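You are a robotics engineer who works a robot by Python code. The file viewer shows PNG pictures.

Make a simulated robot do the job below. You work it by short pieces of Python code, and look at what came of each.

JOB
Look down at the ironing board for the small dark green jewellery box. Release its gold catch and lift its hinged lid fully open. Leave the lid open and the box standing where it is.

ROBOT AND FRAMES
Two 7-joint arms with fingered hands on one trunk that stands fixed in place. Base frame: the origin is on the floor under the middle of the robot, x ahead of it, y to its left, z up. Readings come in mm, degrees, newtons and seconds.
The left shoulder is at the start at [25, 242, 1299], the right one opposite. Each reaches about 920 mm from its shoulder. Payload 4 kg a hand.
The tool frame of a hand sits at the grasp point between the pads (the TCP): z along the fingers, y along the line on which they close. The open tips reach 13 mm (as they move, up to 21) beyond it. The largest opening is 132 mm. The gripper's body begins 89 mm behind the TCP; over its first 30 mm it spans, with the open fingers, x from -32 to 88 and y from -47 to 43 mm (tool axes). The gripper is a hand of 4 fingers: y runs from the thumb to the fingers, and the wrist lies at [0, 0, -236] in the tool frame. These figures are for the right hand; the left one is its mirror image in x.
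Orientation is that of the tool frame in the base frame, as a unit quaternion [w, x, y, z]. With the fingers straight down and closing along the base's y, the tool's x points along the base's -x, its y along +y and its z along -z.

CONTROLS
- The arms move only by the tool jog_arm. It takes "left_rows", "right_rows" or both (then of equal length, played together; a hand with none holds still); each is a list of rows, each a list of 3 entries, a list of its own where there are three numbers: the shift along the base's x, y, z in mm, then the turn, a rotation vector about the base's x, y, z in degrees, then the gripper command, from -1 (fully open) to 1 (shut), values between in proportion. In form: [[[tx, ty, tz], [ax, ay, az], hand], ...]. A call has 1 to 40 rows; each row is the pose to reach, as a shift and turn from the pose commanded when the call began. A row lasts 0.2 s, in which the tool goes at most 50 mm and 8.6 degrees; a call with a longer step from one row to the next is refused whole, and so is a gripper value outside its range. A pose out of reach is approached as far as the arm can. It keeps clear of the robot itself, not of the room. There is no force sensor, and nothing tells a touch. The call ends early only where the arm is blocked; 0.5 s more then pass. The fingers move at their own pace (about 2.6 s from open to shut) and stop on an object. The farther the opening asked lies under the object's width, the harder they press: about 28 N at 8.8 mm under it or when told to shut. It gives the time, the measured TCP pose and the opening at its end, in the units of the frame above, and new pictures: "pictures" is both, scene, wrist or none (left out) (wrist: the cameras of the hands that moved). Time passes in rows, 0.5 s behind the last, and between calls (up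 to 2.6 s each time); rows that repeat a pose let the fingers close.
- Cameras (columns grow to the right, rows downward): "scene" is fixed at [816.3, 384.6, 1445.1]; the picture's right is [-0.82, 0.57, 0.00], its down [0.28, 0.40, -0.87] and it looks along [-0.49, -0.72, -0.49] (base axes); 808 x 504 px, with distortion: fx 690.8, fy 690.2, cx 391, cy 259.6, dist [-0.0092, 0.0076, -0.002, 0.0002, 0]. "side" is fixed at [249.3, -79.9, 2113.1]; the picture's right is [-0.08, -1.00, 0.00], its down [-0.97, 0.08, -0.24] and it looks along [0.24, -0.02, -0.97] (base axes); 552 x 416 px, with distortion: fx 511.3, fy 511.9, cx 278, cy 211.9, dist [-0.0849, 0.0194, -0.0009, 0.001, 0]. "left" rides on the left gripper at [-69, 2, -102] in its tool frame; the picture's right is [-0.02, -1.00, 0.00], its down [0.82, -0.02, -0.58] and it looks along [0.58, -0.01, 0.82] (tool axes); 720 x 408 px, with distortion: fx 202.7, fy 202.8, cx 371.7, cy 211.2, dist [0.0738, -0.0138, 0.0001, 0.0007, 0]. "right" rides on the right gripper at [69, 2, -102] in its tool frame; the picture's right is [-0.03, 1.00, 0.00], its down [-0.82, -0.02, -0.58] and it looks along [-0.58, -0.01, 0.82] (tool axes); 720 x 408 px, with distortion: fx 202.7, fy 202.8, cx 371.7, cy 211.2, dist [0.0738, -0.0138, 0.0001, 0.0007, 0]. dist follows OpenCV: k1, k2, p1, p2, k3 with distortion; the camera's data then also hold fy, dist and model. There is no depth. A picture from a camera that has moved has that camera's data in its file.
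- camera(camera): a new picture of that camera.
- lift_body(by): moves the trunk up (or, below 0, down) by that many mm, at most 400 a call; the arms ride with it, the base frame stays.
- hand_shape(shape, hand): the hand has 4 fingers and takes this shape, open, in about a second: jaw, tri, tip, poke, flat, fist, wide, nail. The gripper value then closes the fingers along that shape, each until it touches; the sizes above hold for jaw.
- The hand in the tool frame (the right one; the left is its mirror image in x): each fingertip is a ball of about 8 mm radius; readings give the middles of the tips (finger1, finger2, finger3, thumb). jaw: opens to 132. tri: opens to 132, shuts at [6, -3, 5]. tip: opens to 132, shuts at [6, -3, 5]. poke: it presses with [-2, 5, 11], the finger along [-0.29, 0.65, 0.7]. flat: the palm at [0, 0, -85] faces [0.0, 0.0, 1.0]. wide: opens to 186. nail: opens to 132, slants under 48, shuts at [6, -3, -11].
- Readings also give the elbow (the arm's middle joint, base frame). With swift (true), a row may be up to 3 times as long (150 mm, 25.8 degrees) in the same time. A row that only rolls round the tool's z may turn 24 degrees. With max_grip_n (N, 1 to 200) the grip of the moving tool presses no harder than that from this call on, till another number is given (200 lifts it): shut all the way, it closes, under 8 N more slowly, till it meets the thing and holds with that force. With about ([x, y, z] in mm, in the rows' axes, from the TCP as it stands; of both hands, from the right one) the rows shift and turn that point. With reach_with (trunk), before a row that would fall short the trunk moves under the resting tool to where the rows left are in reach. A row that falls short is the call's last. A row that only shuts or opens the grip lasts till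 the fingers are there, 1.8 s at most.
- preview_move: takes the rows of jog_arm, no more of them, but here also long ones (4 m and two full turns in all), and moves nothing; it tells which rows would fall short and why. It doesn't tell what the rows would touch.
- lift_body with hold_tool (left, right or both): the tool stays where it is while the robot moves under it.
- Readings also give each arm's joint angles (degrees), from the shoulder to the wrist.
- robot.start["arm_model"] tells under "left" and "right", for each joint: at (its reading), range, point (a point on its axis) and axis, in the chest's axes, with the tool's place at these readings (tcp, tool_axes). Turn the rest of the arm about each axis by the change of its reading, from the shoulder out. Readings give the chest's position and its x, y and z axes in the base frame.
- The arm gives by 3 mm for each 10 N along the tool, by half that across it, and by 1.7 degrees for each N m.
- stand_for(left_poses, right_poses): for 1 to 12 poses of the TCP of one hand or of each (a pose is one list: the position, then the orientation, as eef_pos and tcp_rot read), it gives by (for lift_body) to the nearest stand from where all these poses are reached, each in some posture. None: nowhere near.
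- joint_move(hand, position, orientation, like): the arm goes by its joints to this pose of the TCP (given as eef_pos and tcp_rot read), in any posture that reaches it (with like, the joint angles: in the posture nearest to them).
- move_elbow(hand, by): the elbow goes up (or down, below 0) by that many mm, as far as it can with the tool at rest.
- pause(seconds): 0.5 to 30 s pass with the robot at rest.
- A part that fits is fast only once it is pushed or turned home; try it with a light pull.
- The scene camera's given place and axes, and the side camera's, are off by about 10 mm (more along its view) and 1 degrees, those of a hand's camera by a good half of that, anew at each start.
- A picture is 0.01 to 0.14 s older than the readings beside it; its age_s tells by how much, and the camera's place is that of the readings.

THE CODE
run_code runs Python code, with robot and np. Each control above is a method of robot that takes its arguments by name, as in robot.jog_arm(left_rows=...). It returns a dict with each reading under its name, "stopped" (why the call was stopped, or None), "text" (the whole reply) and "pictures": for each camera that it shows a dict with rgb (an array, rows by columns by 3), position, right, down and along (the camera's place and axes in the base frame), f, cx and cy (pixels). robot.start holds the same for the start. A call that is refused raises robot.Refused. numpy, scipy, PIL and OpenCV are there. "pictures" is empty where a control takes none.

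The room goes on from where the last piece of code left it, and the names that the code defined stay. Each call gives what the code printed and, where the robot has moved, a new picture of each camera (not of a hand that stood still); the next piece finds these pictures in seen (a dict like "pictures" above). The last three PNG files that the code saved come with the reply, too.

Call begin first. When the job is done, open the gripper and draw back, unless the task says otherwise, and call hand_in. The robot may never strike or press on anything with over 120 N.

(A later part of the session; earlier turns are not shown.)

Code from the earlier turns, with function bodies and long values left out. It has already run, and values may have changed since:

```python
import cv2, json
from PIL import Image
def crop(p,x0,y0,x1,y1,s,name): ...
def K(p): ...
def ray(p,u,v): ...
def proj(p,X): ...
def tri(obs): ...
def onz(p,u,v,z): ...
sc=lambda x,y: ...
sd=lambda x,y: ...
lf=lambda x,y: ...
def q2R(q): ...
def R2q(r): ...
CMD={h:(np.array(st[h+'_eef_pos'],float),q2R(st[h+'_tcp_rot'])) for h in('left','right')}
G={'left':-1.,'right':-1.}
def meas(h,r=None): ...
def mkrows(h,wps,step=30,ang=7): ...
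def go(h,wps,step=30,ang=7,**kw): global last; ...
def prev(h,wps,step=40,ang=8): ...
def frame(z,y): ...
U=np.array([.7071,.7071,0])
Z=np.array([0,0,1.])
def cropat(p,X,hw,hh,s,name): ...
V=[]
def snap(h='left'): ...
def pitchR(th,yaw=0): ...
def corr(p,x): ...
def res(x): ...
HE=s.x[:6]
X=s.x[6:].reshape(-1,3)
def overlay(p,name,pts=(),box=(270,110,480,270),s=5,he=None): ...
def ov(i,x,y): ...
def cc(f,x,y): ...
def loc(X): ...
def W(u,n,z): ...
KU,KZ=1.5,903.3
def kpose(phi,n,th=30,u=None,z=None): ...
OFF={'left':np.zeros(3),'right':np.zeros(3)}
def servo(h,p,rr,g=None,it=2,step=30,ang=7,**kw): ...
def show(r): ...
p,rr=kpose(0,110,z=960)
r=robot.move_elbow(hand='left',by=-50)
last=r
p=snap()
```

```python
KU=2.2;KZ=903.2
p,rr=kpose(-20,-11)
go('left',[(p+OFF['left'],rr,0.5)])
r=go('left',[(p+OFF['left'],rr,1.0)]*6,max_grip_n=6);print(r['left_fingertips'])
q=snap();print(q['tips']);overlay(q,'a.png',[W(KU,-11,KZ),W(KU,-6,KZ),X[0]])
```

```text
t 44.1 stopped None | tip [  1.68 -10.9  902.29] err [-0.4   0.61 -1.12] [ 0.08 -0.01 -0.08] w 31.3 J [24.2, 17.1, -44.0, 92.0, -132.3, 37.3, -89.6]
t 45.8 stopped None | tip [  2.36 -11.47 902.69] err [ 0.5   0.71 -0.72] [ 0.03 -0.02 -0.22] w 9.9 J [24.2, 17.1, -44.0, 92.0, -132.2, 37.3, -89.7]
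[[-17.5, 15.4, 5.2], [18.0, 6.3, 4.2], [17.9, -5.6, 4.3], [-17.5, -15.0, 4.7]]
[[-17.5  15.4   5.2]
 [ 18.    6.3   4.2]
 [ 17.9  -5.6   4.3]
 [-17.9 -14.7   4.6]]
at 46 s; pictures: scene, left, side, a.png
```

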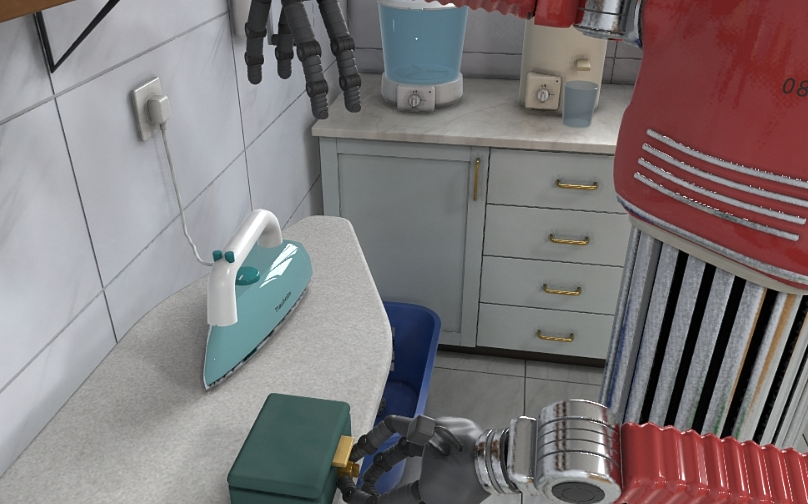

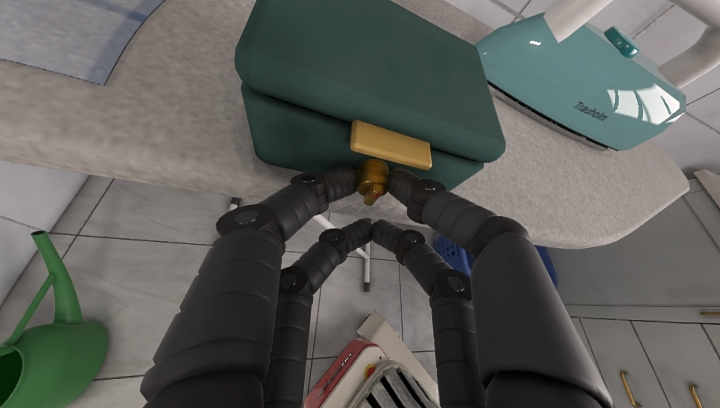

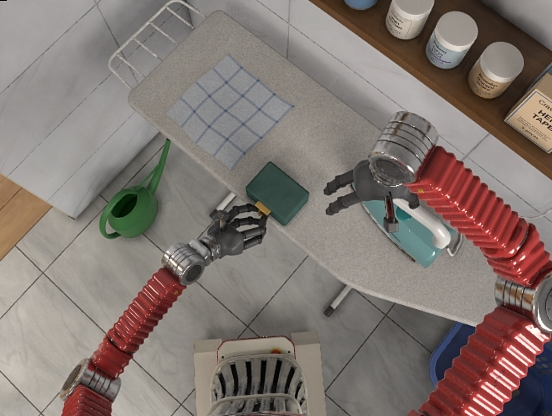

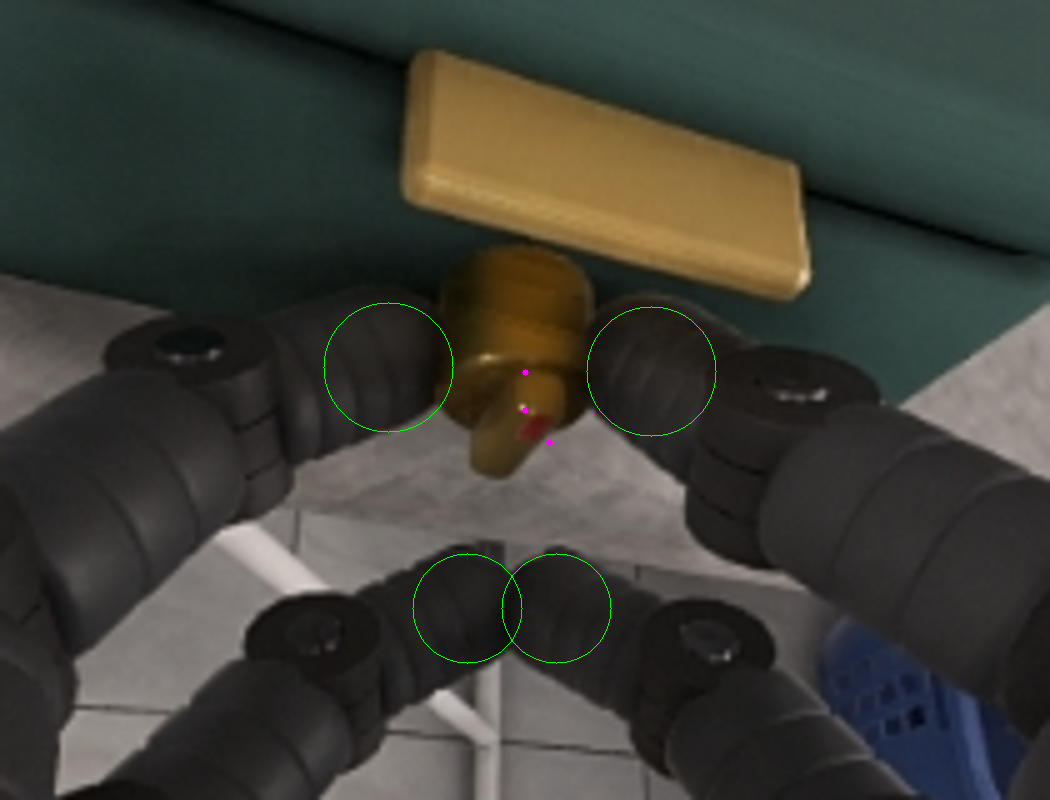

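```python
def turn(a0,a1,d=4,n=-11):
    k=int(np.ceil(abs(a1-a0)/d));w=[]
    for a in np.linspace(a0,a1,k+1)[1:]:
        p,rr=kpose(a,n);w.append((p+OFF['left'],rr,G['left']))
    r=go('left',w);print(r['left_fingertips']);return r
def look(extra=()):
    q=snap();overlay(q,'a.png',list(extra))
    crop(robot.camera(camera='scene')['pictures']['scene'],220,384,420,504,5,'b.png');return q
turn(-20,0);look()
```

```text
t 47.7 stopped None | tip [  0.53 -11.16 902.86] err [-1.06 -0.45 -0.56] [-0.23  0.19 -0.13] w 10.0 J [21.8, 15.3, -45.1, 96.2, -155.3, 39.9, -88.8]
[[-17.5, 15.4, 5.2], [18.0, 6.3, 4.2], [17.9, -5.6, 4.3], [-19.0, -14.5, 4.6]]
at 48 s; pictures: scene, left, side, a.png, b.png
```

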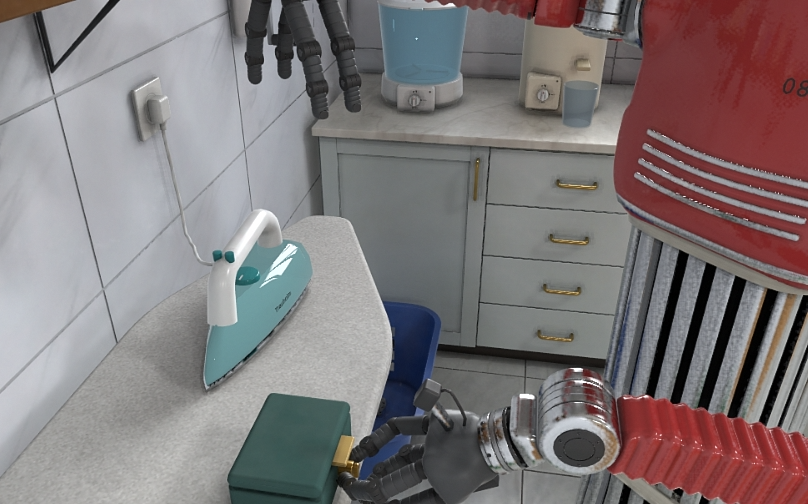

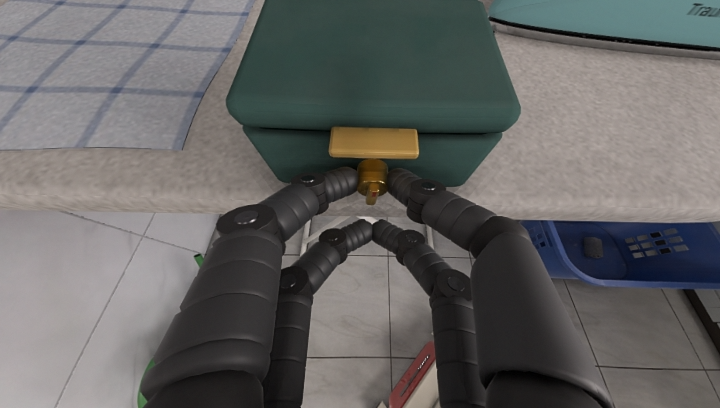

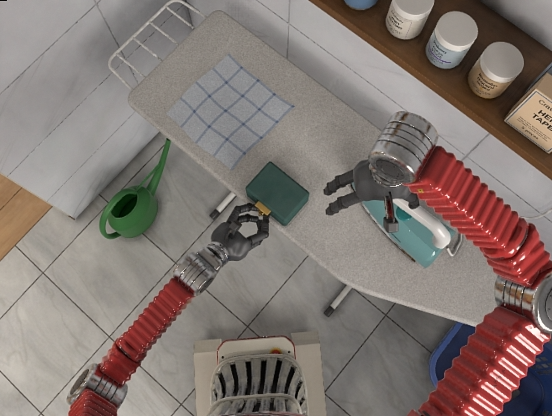

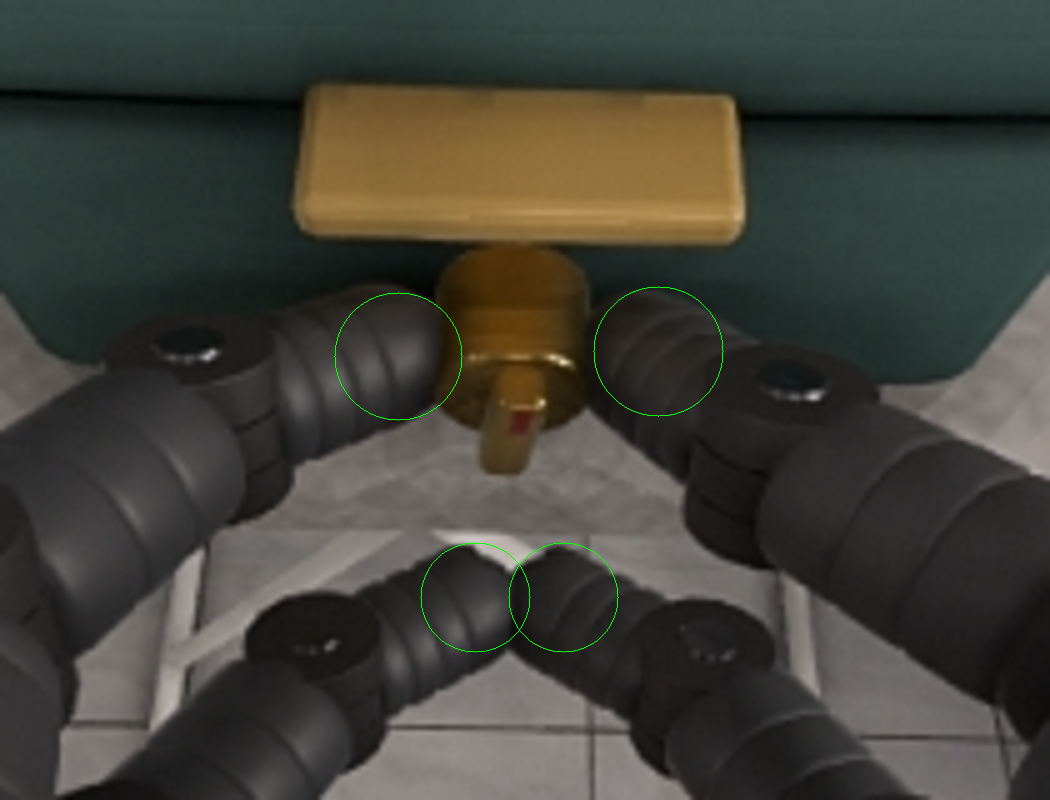

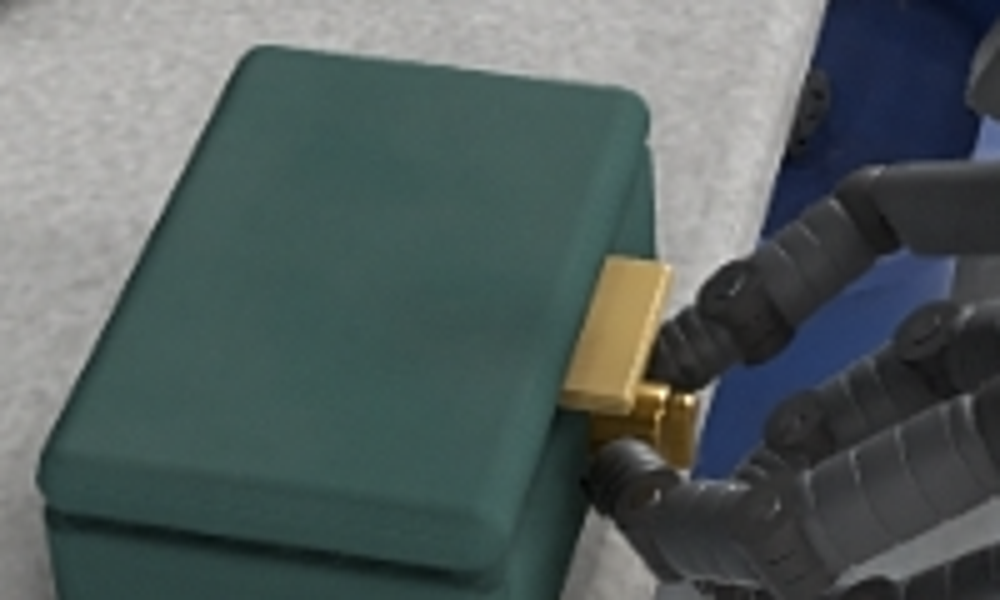

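```python
def rect(p,n=0.3,hw=30,s=14,cu=None,cz=None):
    q=corr(p,HE);cu=KU if cu is None else cu;cz=KZ if cz is None else cz
    a=(np.arange(2*hw*s)+.5)/s-hw
    uu,zz=np.meshgrid(cu-a,cz-a)
    Xs=W(0,n,0)+uu[...,None]*U+zz[...,None]*Z
    uv=proj(q,Xs.reshape(-1,3)).reshape(uu.shape+(2,)).astype(np.float32)
    im=cv2.remap(p['rgb'],uv[...,0],uv[...,1],cv2.INTER_CUBIC)
    return (255*(im/255.)**0.7).astype(np.uint8)
turn(0,-30);look()
Image.fromarray(np.hstack([rect(v,hw=18,s=10) for v in V[-4:]])).save('c.png')
```

```text
t 50.2 stopped None | tip [  2.14 -12.31 902.96] err [ 0.92 -0.08 -0.46] [ 0.    0.01 -0.07] w 9.8 J [25.5, 18.1, -44.2, 89.1, -119.3, 36.1, -91.3]
[[-18.0, 14.1, 5.6], [18.0, 6.3, 4.2], [17.9, -5.6, 4.3], [-17.3, -15.0, 5.6]]
at 51 s; pictures: scene, left, side, a.png, b.png, c.png
```

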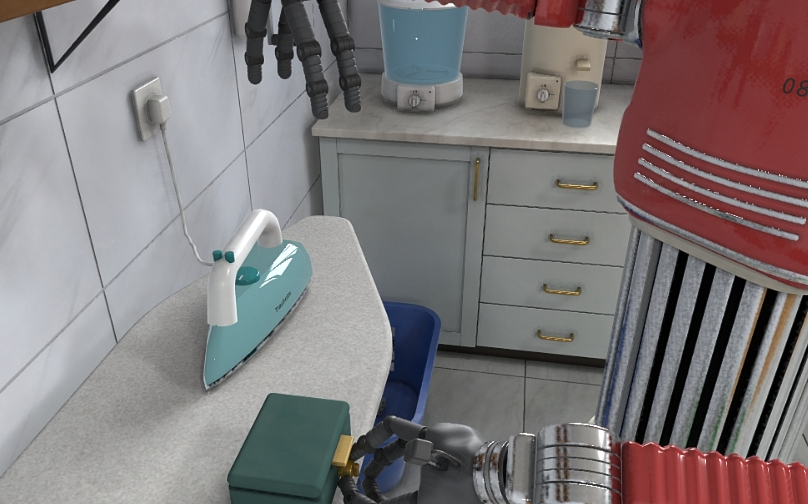

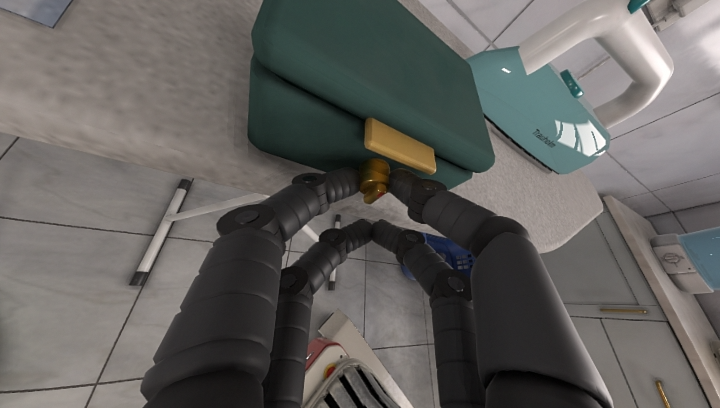

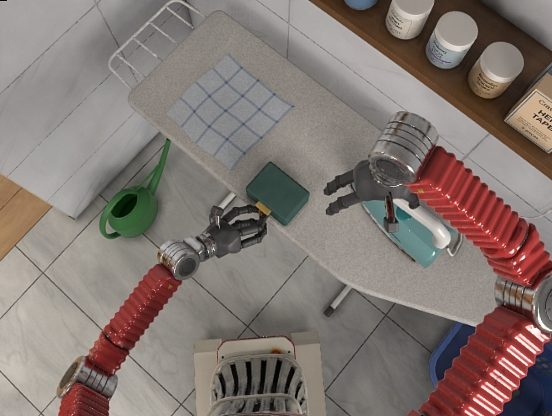

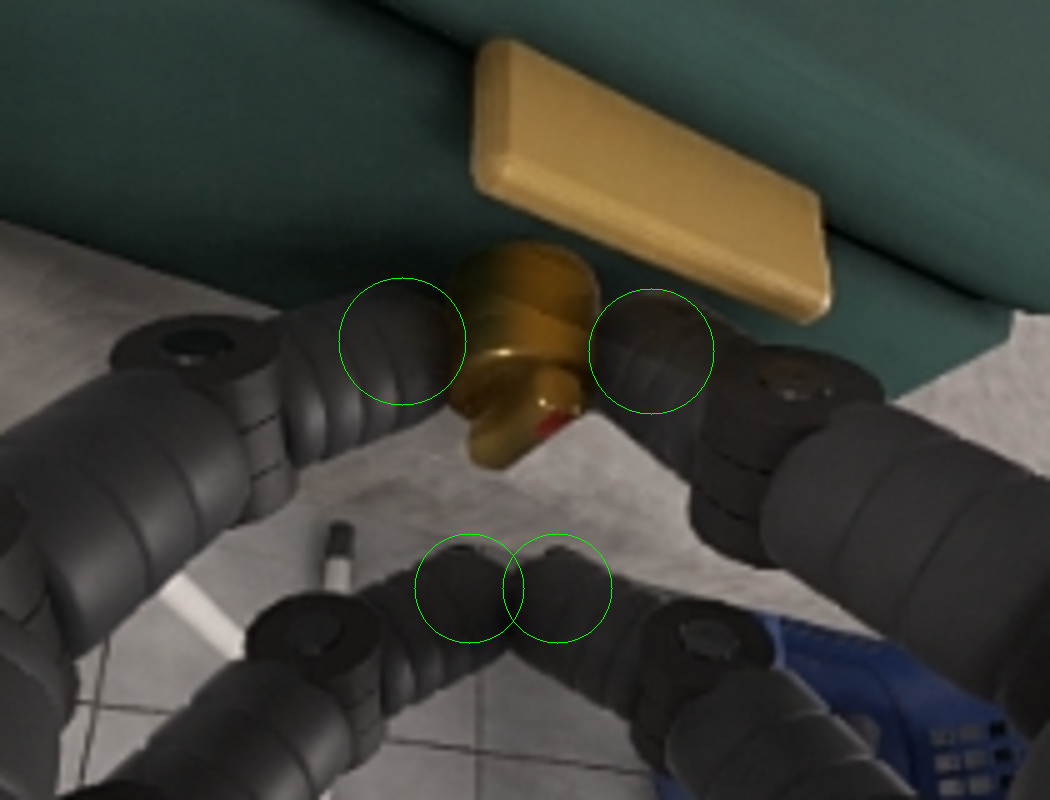

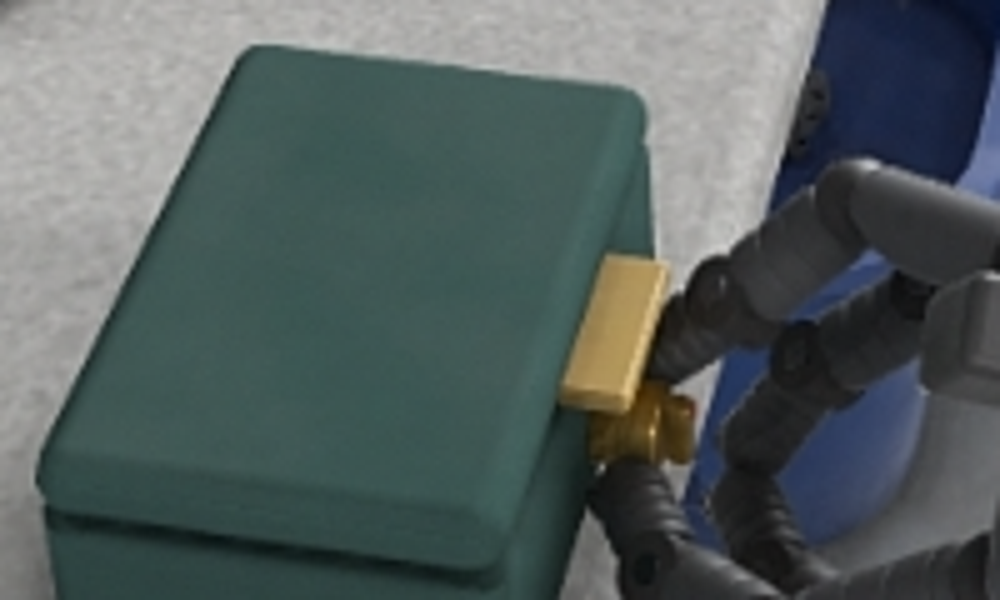

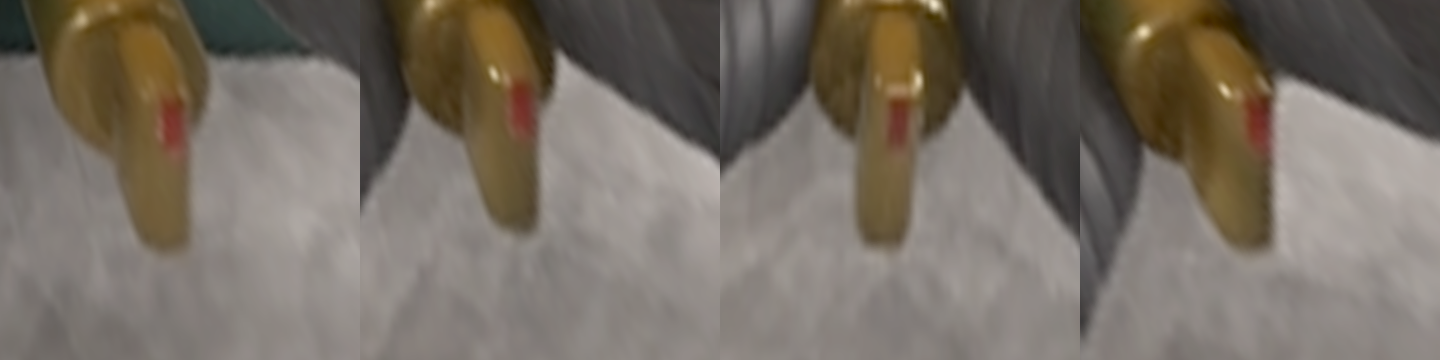

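```python
r=go('left',[(CMD['left'][0],CMD['left'][1],1.0)]*4,max_grip_n=14);print(r['left_fingertips'])
turn(-30,-10,d=3);look()
Image.fromarray(np.hstack([rect(v,hw=18,s=10) for v in V[-3:]])).save('c.png')
```

```text
t 51.6 stopped None | tip [  2.11 -12.32 903.27] err [ 0.92 -0.08 -0.16] [ 0.04 -0.04 -0.17] w 8.6 J [25.5, 18.1, -44.2, 89.1, -119.3, 36.1, -91.3]
[[-17.6, 14.0, 3.9], [18.1, 4.3, 4.0], [17.6, -5.0, 4.6], [-17.6, -14.1, 5.3]]
t 53.4 stopped None | tip [  0.6  -11.19 905.33] err [-1.   -0.4   1.95] [0.13 0.07 0.18] w 8.5 J [23.5, 16.7, -45.2, 94.9, -145.1, 38.8, -86.9]
[[-17.6, 14.0, 3.9], [18.1, 4.3, 4.0], [17.6, -5.0, 4.6], [-17.6, -14.1, 5.3]]
at 54 s; pictures: scene, left, side, a.png, b.png, c.png
```

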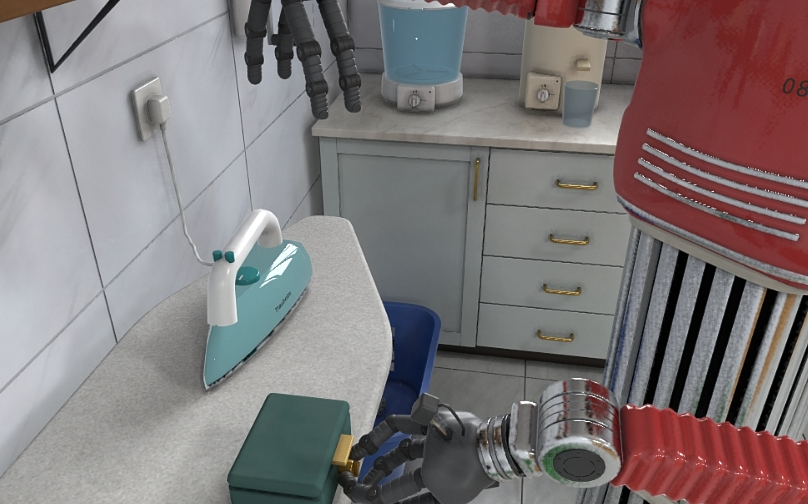

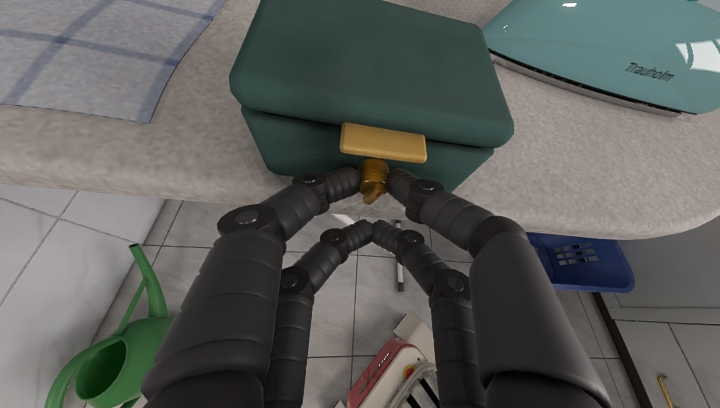

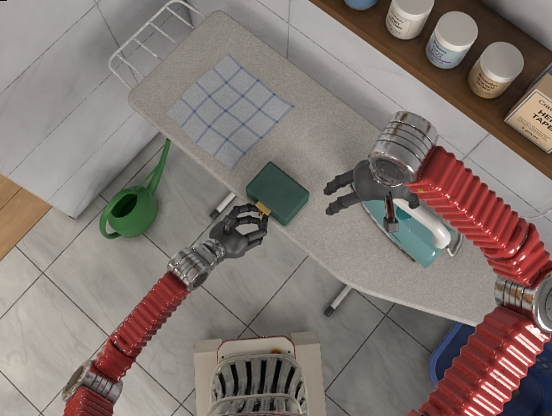

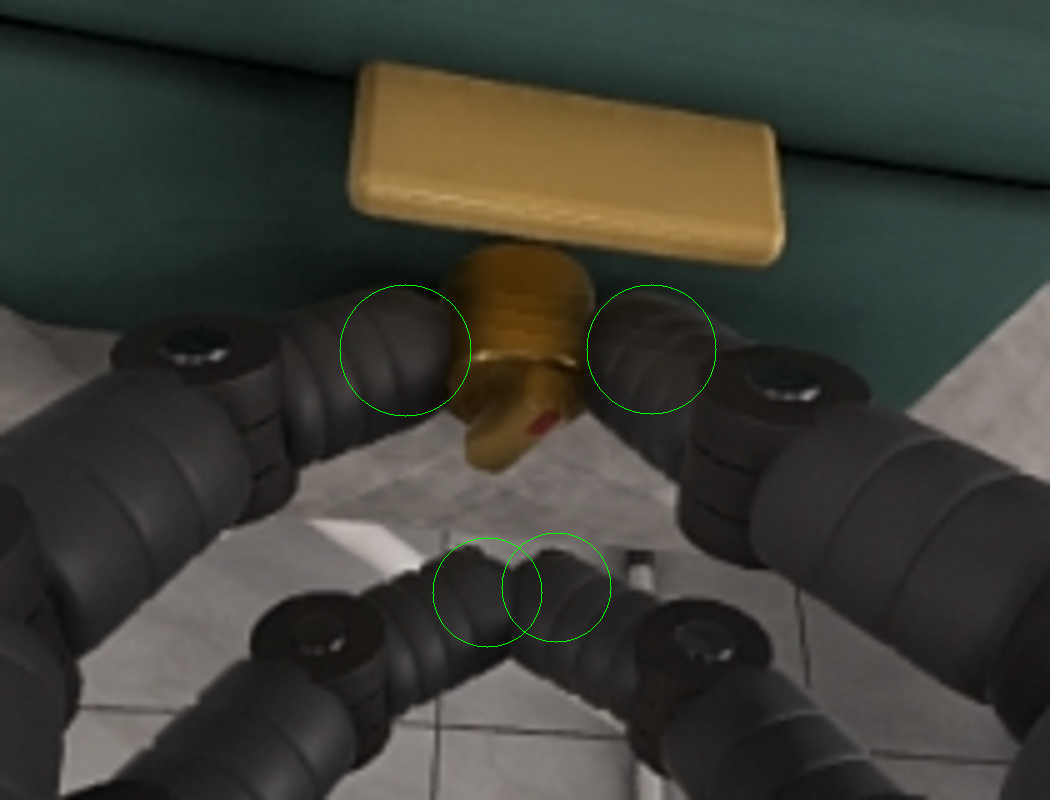

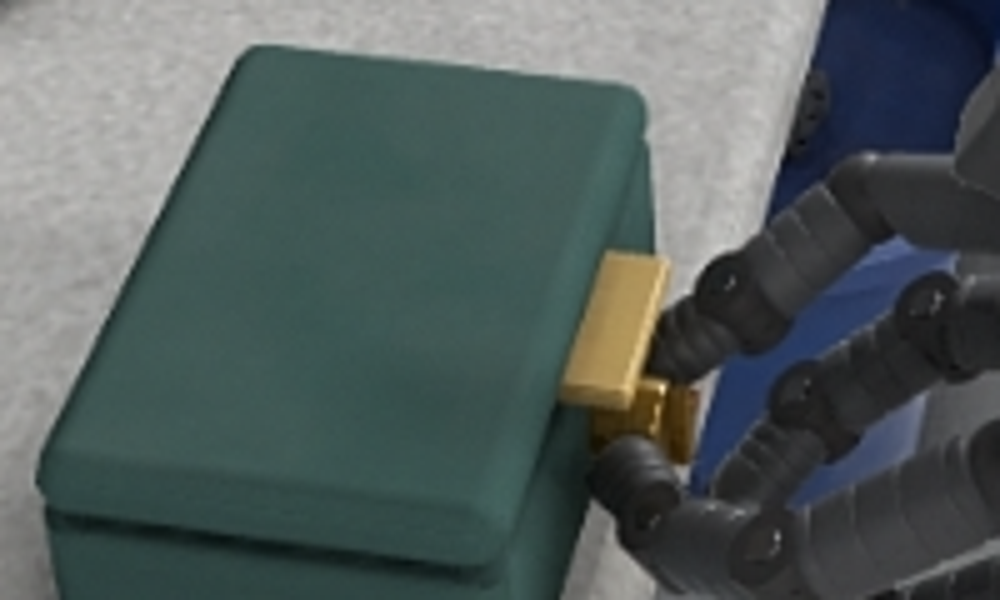

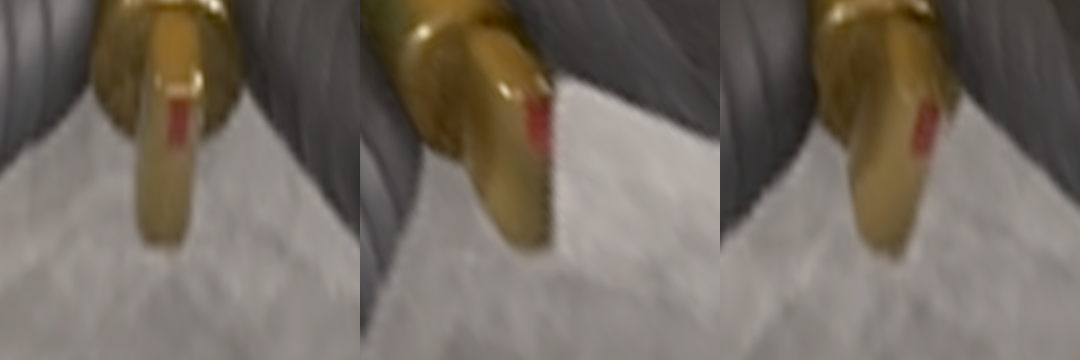

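```python
OFF['left']=OFF['left']+np.array([0,0,-0.8])
turn(-10,12,d=3);snap()
go('left',[(CMD['left'][0],CMD['left'][1],0.52)]*3);look()
Image.fromarray(np.hstack([rect(v,hw=18,s=10) for v in V[-3:]])).save('c.png')
```

```text
t 55.9 stopped None | tip [  1.22 -12.63 902.81] err [ 0.48 -1.01  0.16] [-0.12 -0.04  0.08] w 9.3 J [8.1, -3.4, -24.5, 97.3, -163.7, 46.1, -122.1]
[[-18.2, 14.1, 5.0], [18.1, 4.3, 4.0], [17.6, -5.0, 4.6], [-18.9, -12.6, 4.8]]
t 58.1 stopped None | tip [  1.45 -12.57 902.71] err [ 0.58 -0.81  0.06] [-0.09 -0.07  0.23] w 32.6 J [8.0, -3.5, -24.5, 97.3, -164.0, 46.0, -121.9]
at 59 s; pictures: scene, left, side, a.png, b.png, c.png
```

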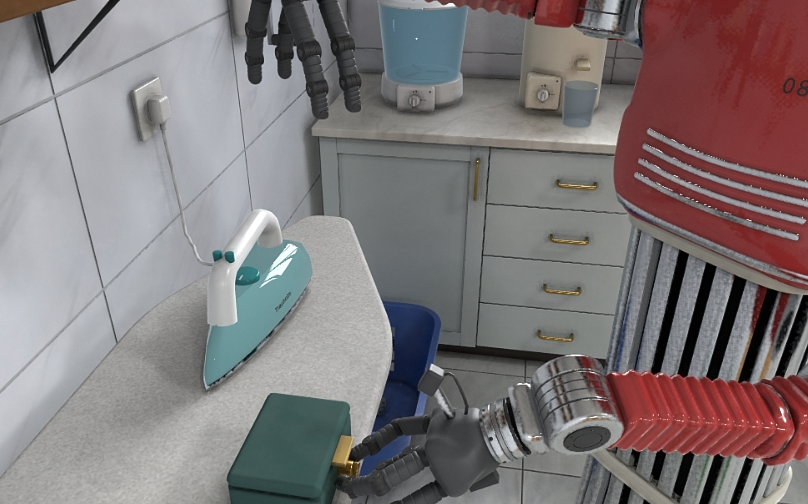

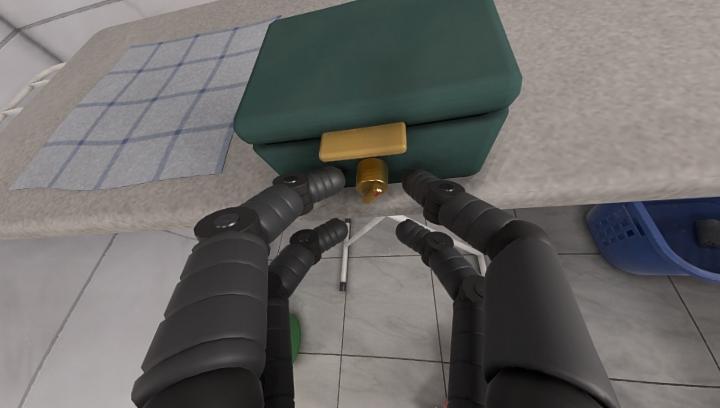

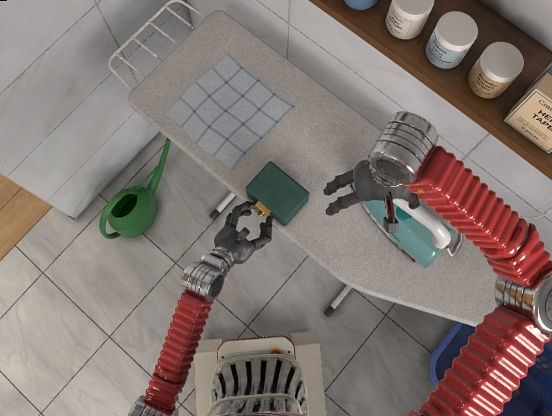

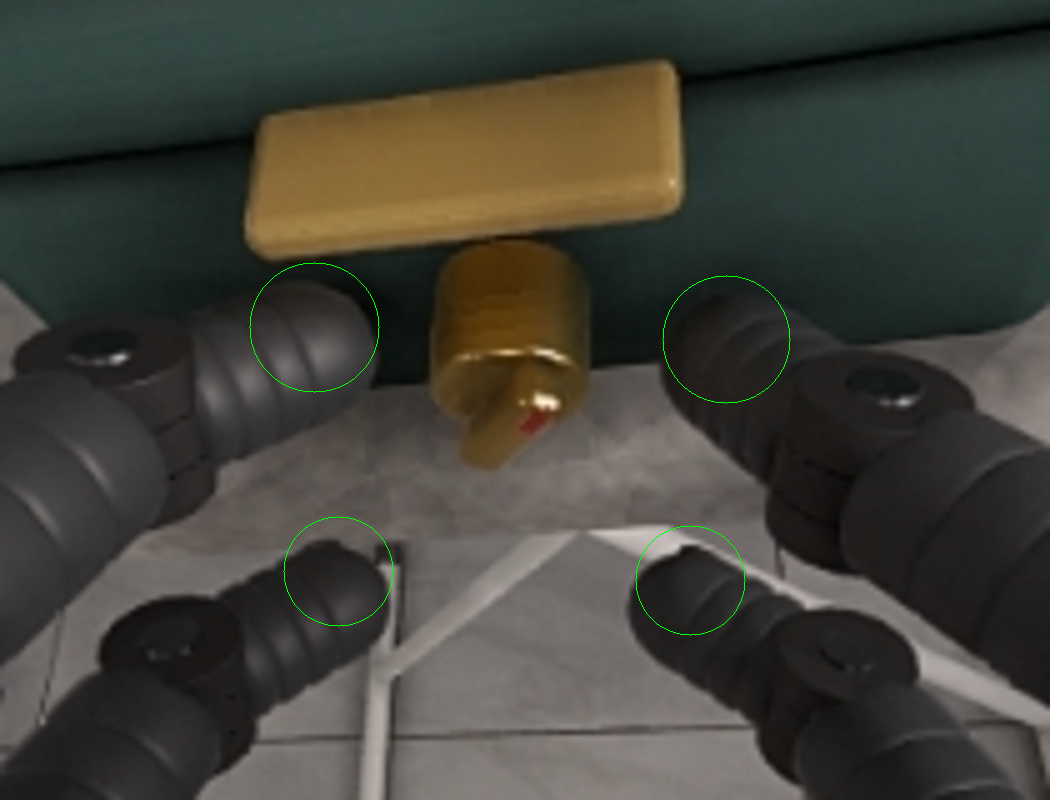

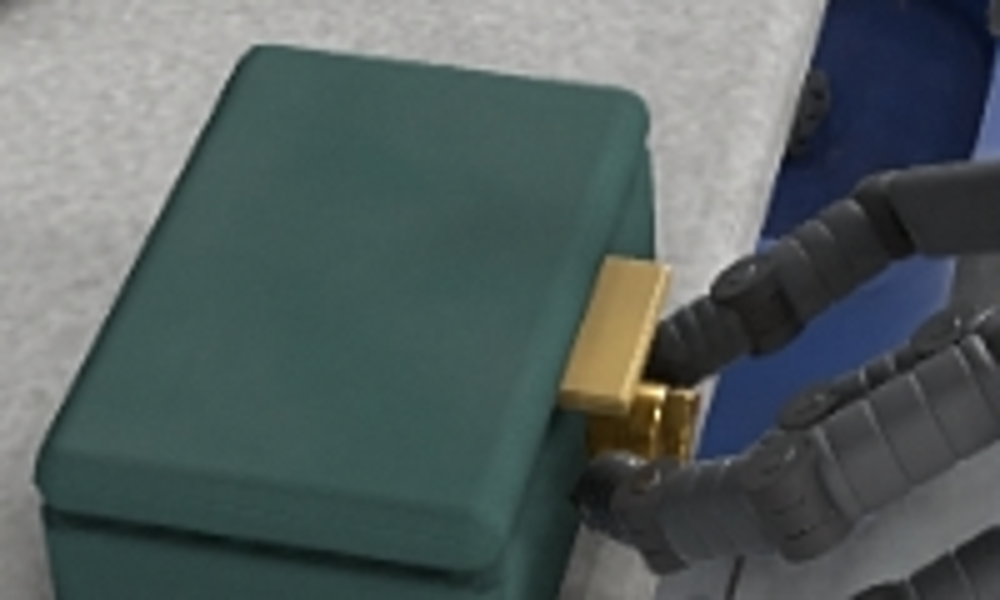

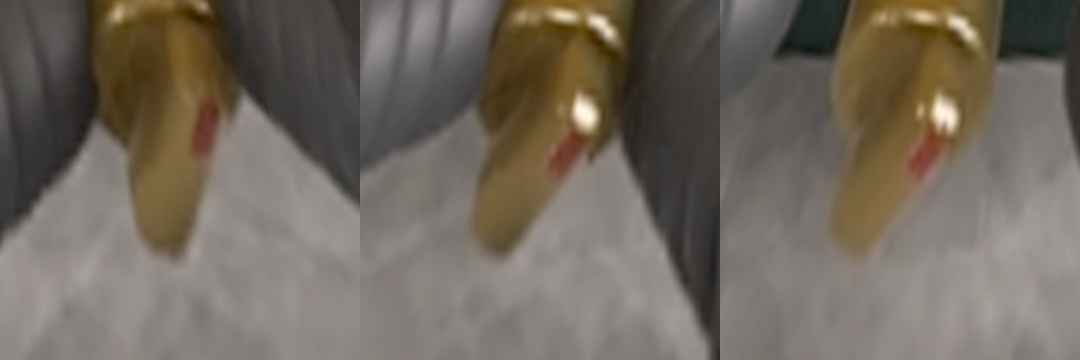

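```python
def regrip(a,cur):
    o=OFF['left']
    w=[(kpose(cur,6)[0]+o,kpose(cur,6)[1],0.58)]+[(kpose(b,6)[0]+o,kpose(b,6)[1],0.58) for b in np.linspace(cur,a,8)[1:]]
    go('left',w,step=10)
    servo('left',*kpose(a,-11),it=2,step=8)
KU=1.8
regrip(-30,12)
snap()
r=go('left',[(CMD['left'][0],CMD['left'][1],1.0)]*5,max_grip_n=14);print(r['left_fingertips'])
turn(-30,5,d=3);look()
Image.fromarray(np.hstack([rect(v,hw=18,s=10) for v in V[-3:]])).save('c.png')
```

```text
t 60.8 stopped None | tip [  0.69   5.76 903.69] err [-0.58 -0.12  1.04] [-0.2  -0.06  0.  ] w 26.7 J [10.7, -3.1, -13.6, 92.4, -130.4, 59.6, -112.6]
t 61.8 stopped None | tip [  1.02 -12.29 902.48] err [ 0.4  -0.6  -0.16] [-0.12 -0.06 -0.07] w 26.7 J [13.0, -4.2, -14.3, 89.0, -130.8, 58.4, -113.0]
t 62.4 stopped None | tip [  3.2  -11.19 903.52] err [1.57 0.23 0.1 ] [-0.18 -0.2  -0.05] w 26.7 J [12.9, -3.9, -14.2, 89.4, -130.6, 58.6, -112.8]
t 64.7 stopped None | tip [  3.14 -11.86 902.98] err [ 1.97 -0.27 -0.4 ] [-0.12 -0.06 -0.07] w 10.3 J [13.0, -3.9, -14.3, 89.2, -130.7, 58.6, -112.8]
[[-18.3, 13.2, 4.1], [18.6, 5.6, 4.0], [18.2, -4.4, 4.0], [-17.6, -15.1, 5.6]]
t 67.7 stopped None | tip [  1.06 -10.61 901.5 ] err [-0.38 -0.82 -1.85] [ 0.06 -0.03 -0.05] w 10.2 J [9.3, -2.4, -23.7, 96.8, -157.8, 48.4, -119.4]
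[[-18.3, 13.2, 4.1], [18.6, 5.6, 4.0], [18.2, -4.4, 4.0], [-17.6, -15.1, 5.6]]
at 68 s; pictures: scene, left, side, a.png, b.png, c.png
```

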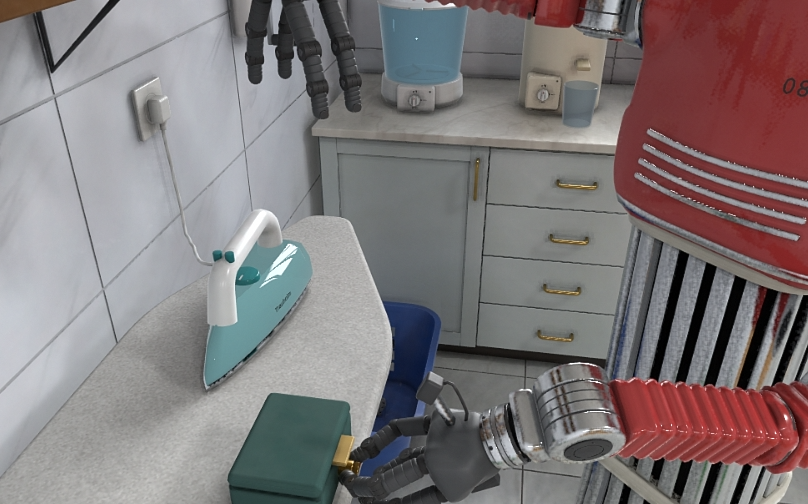

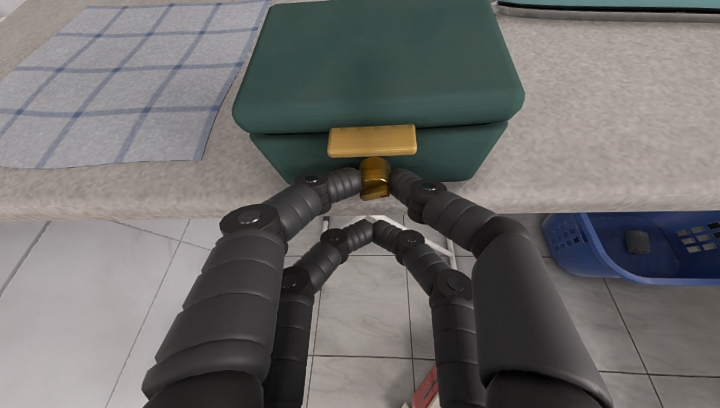

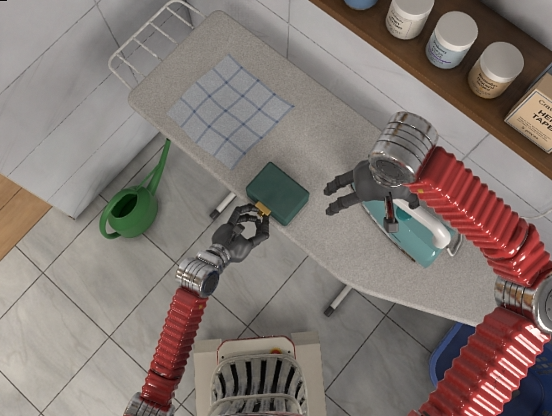

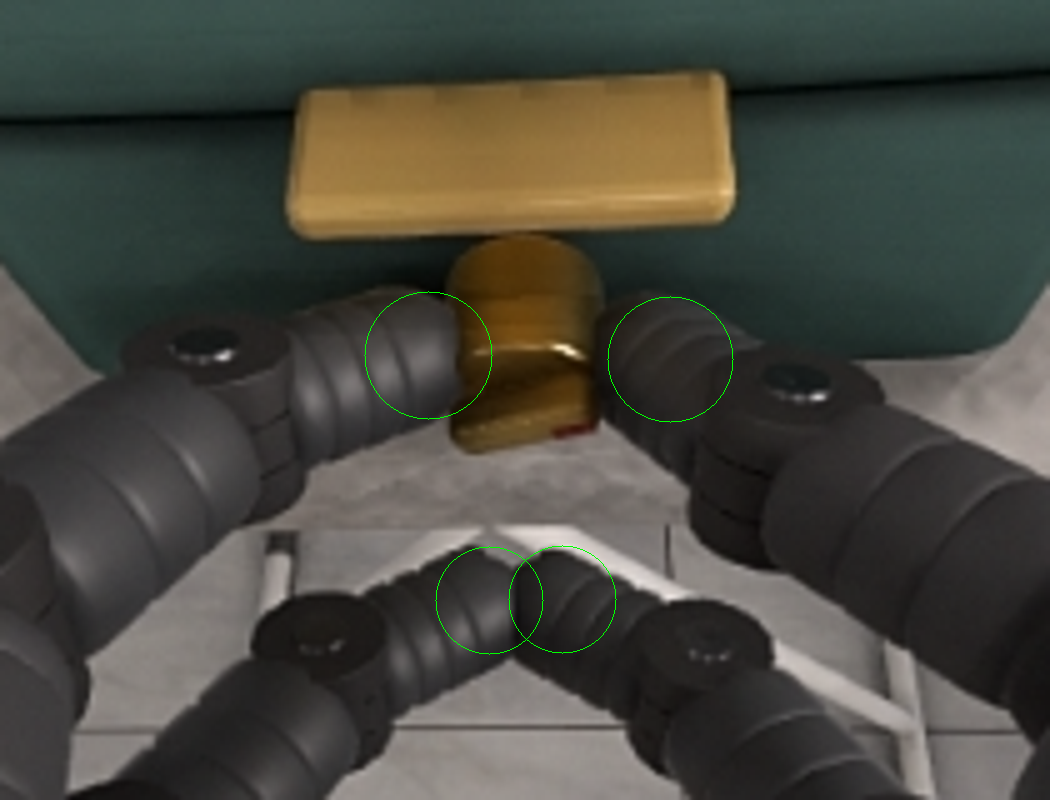

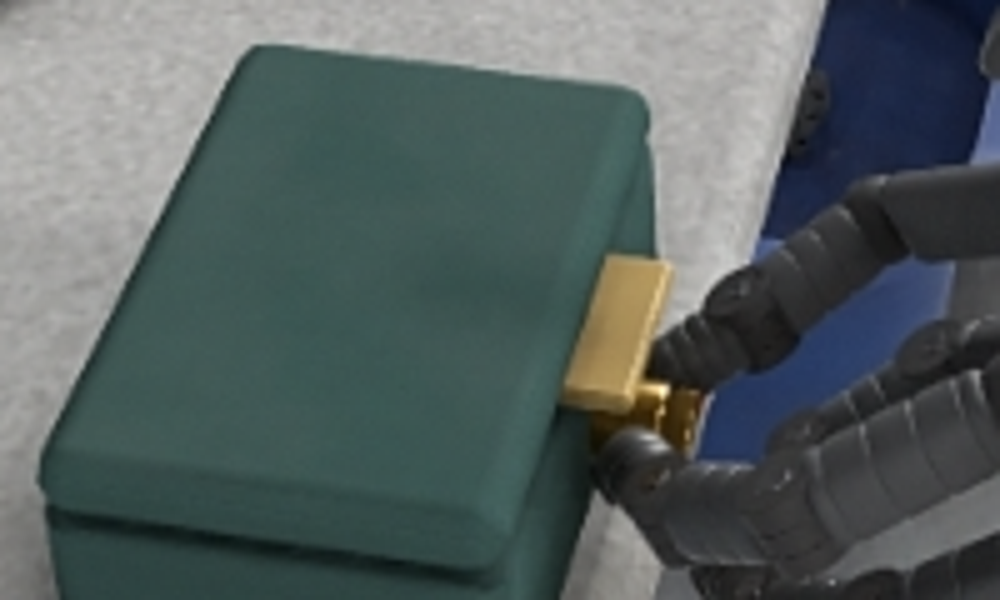

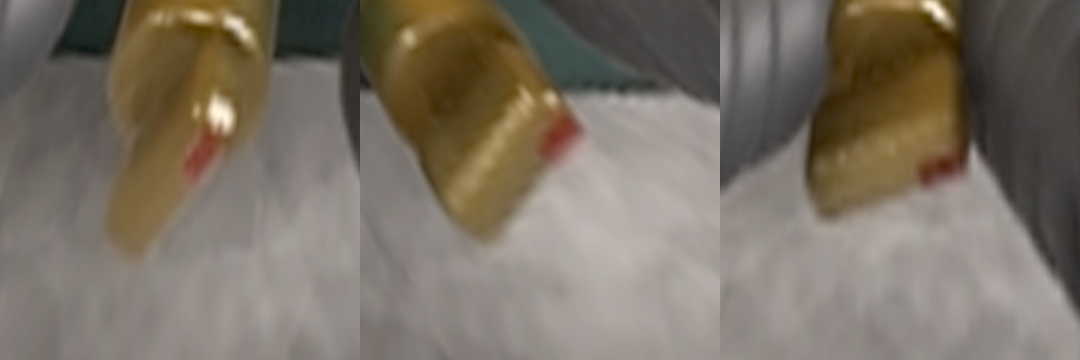

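```python
go('left',[(CMD['left'][0],CMD['left'][1],0.55)]*3)
regrip(-25,5)
snap()
r=go('left',[(CMD['left'][0],CMD['left'][1],1.0)]*5,max_grip_n=14);print(r['left_fingertips'])
turn(-25,-5,d=3);look()
Image.fromarray(np.hstack([rect(v,hw=18,s=10) for v in V[-3:]])).save('c.png')
```

```text
t 70.0 stopped None | tip [  1.15 -11.   902.07] err [-0.08 -1.02 -1.25] [ 0.12  0.12 -0.03] w 30.5 J [9.0, -3.0, -23.2, 96.8, -157.9, 48.6, -120.2]
t 72.3 stopped None | tip [  1.85   5.68 903.35] err [ 0.6  -0.88  0.01] [-0.28  0.2   0.16] w 27.1 J [10.4, -2.0, -15.6, 93.9, -133.7, 57.9, -112.8]
t 73.3 stopped None | tip [  2.2  -10.34 904.73] err [0.18 0.14 1.41] [-0.07  0.19 -0.03] w 27.1 J [12.5, -3.1, -16.3, 91.0, -134.4, 56.9, -112.7]
t 73.9 stopped None | tip [  1.7  -11.26 902.03] err [ 0.26 -0.12  0.28] [-0.07  0.19 -0.03] w 27.1 J [12.4, -3.7, -15.7, 90.7, -134.5, 57.1, -113.5]
t 76.4 stopped None | tip [  1.84 -11.83 903.13] err [ 0.76 -0.42  1.38] [-0.07  0.19 -0.03] w 10.9 J [12.5, -3.7, -15.7, 90.5, -134.5, 57.1, -113.5]
[[-18.2, 13.7, 3.6], [17.1, 7.5, 4.3], [17.7, -4.0, 4.1], [-19.2, -14.6, 3.9]]
t 78.1 stopped None | tip [  1.37 -10.53 902.71] err [-0.54  0.08  0.92] [-0.2   0.18  0.27] w 11.0 J [10.3, -2.9, -21.0, 95.3, -149.7, 51.4, -117.3]
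[[-18.2, 13.7, 3.6], [17.1, 7.5, 4.3], [17.7, -4.0, 4.1], [-19.2, -14.6, 3.9]]
at 79 s; pictures: scene, left, side, a.png, b.png, c.png
```

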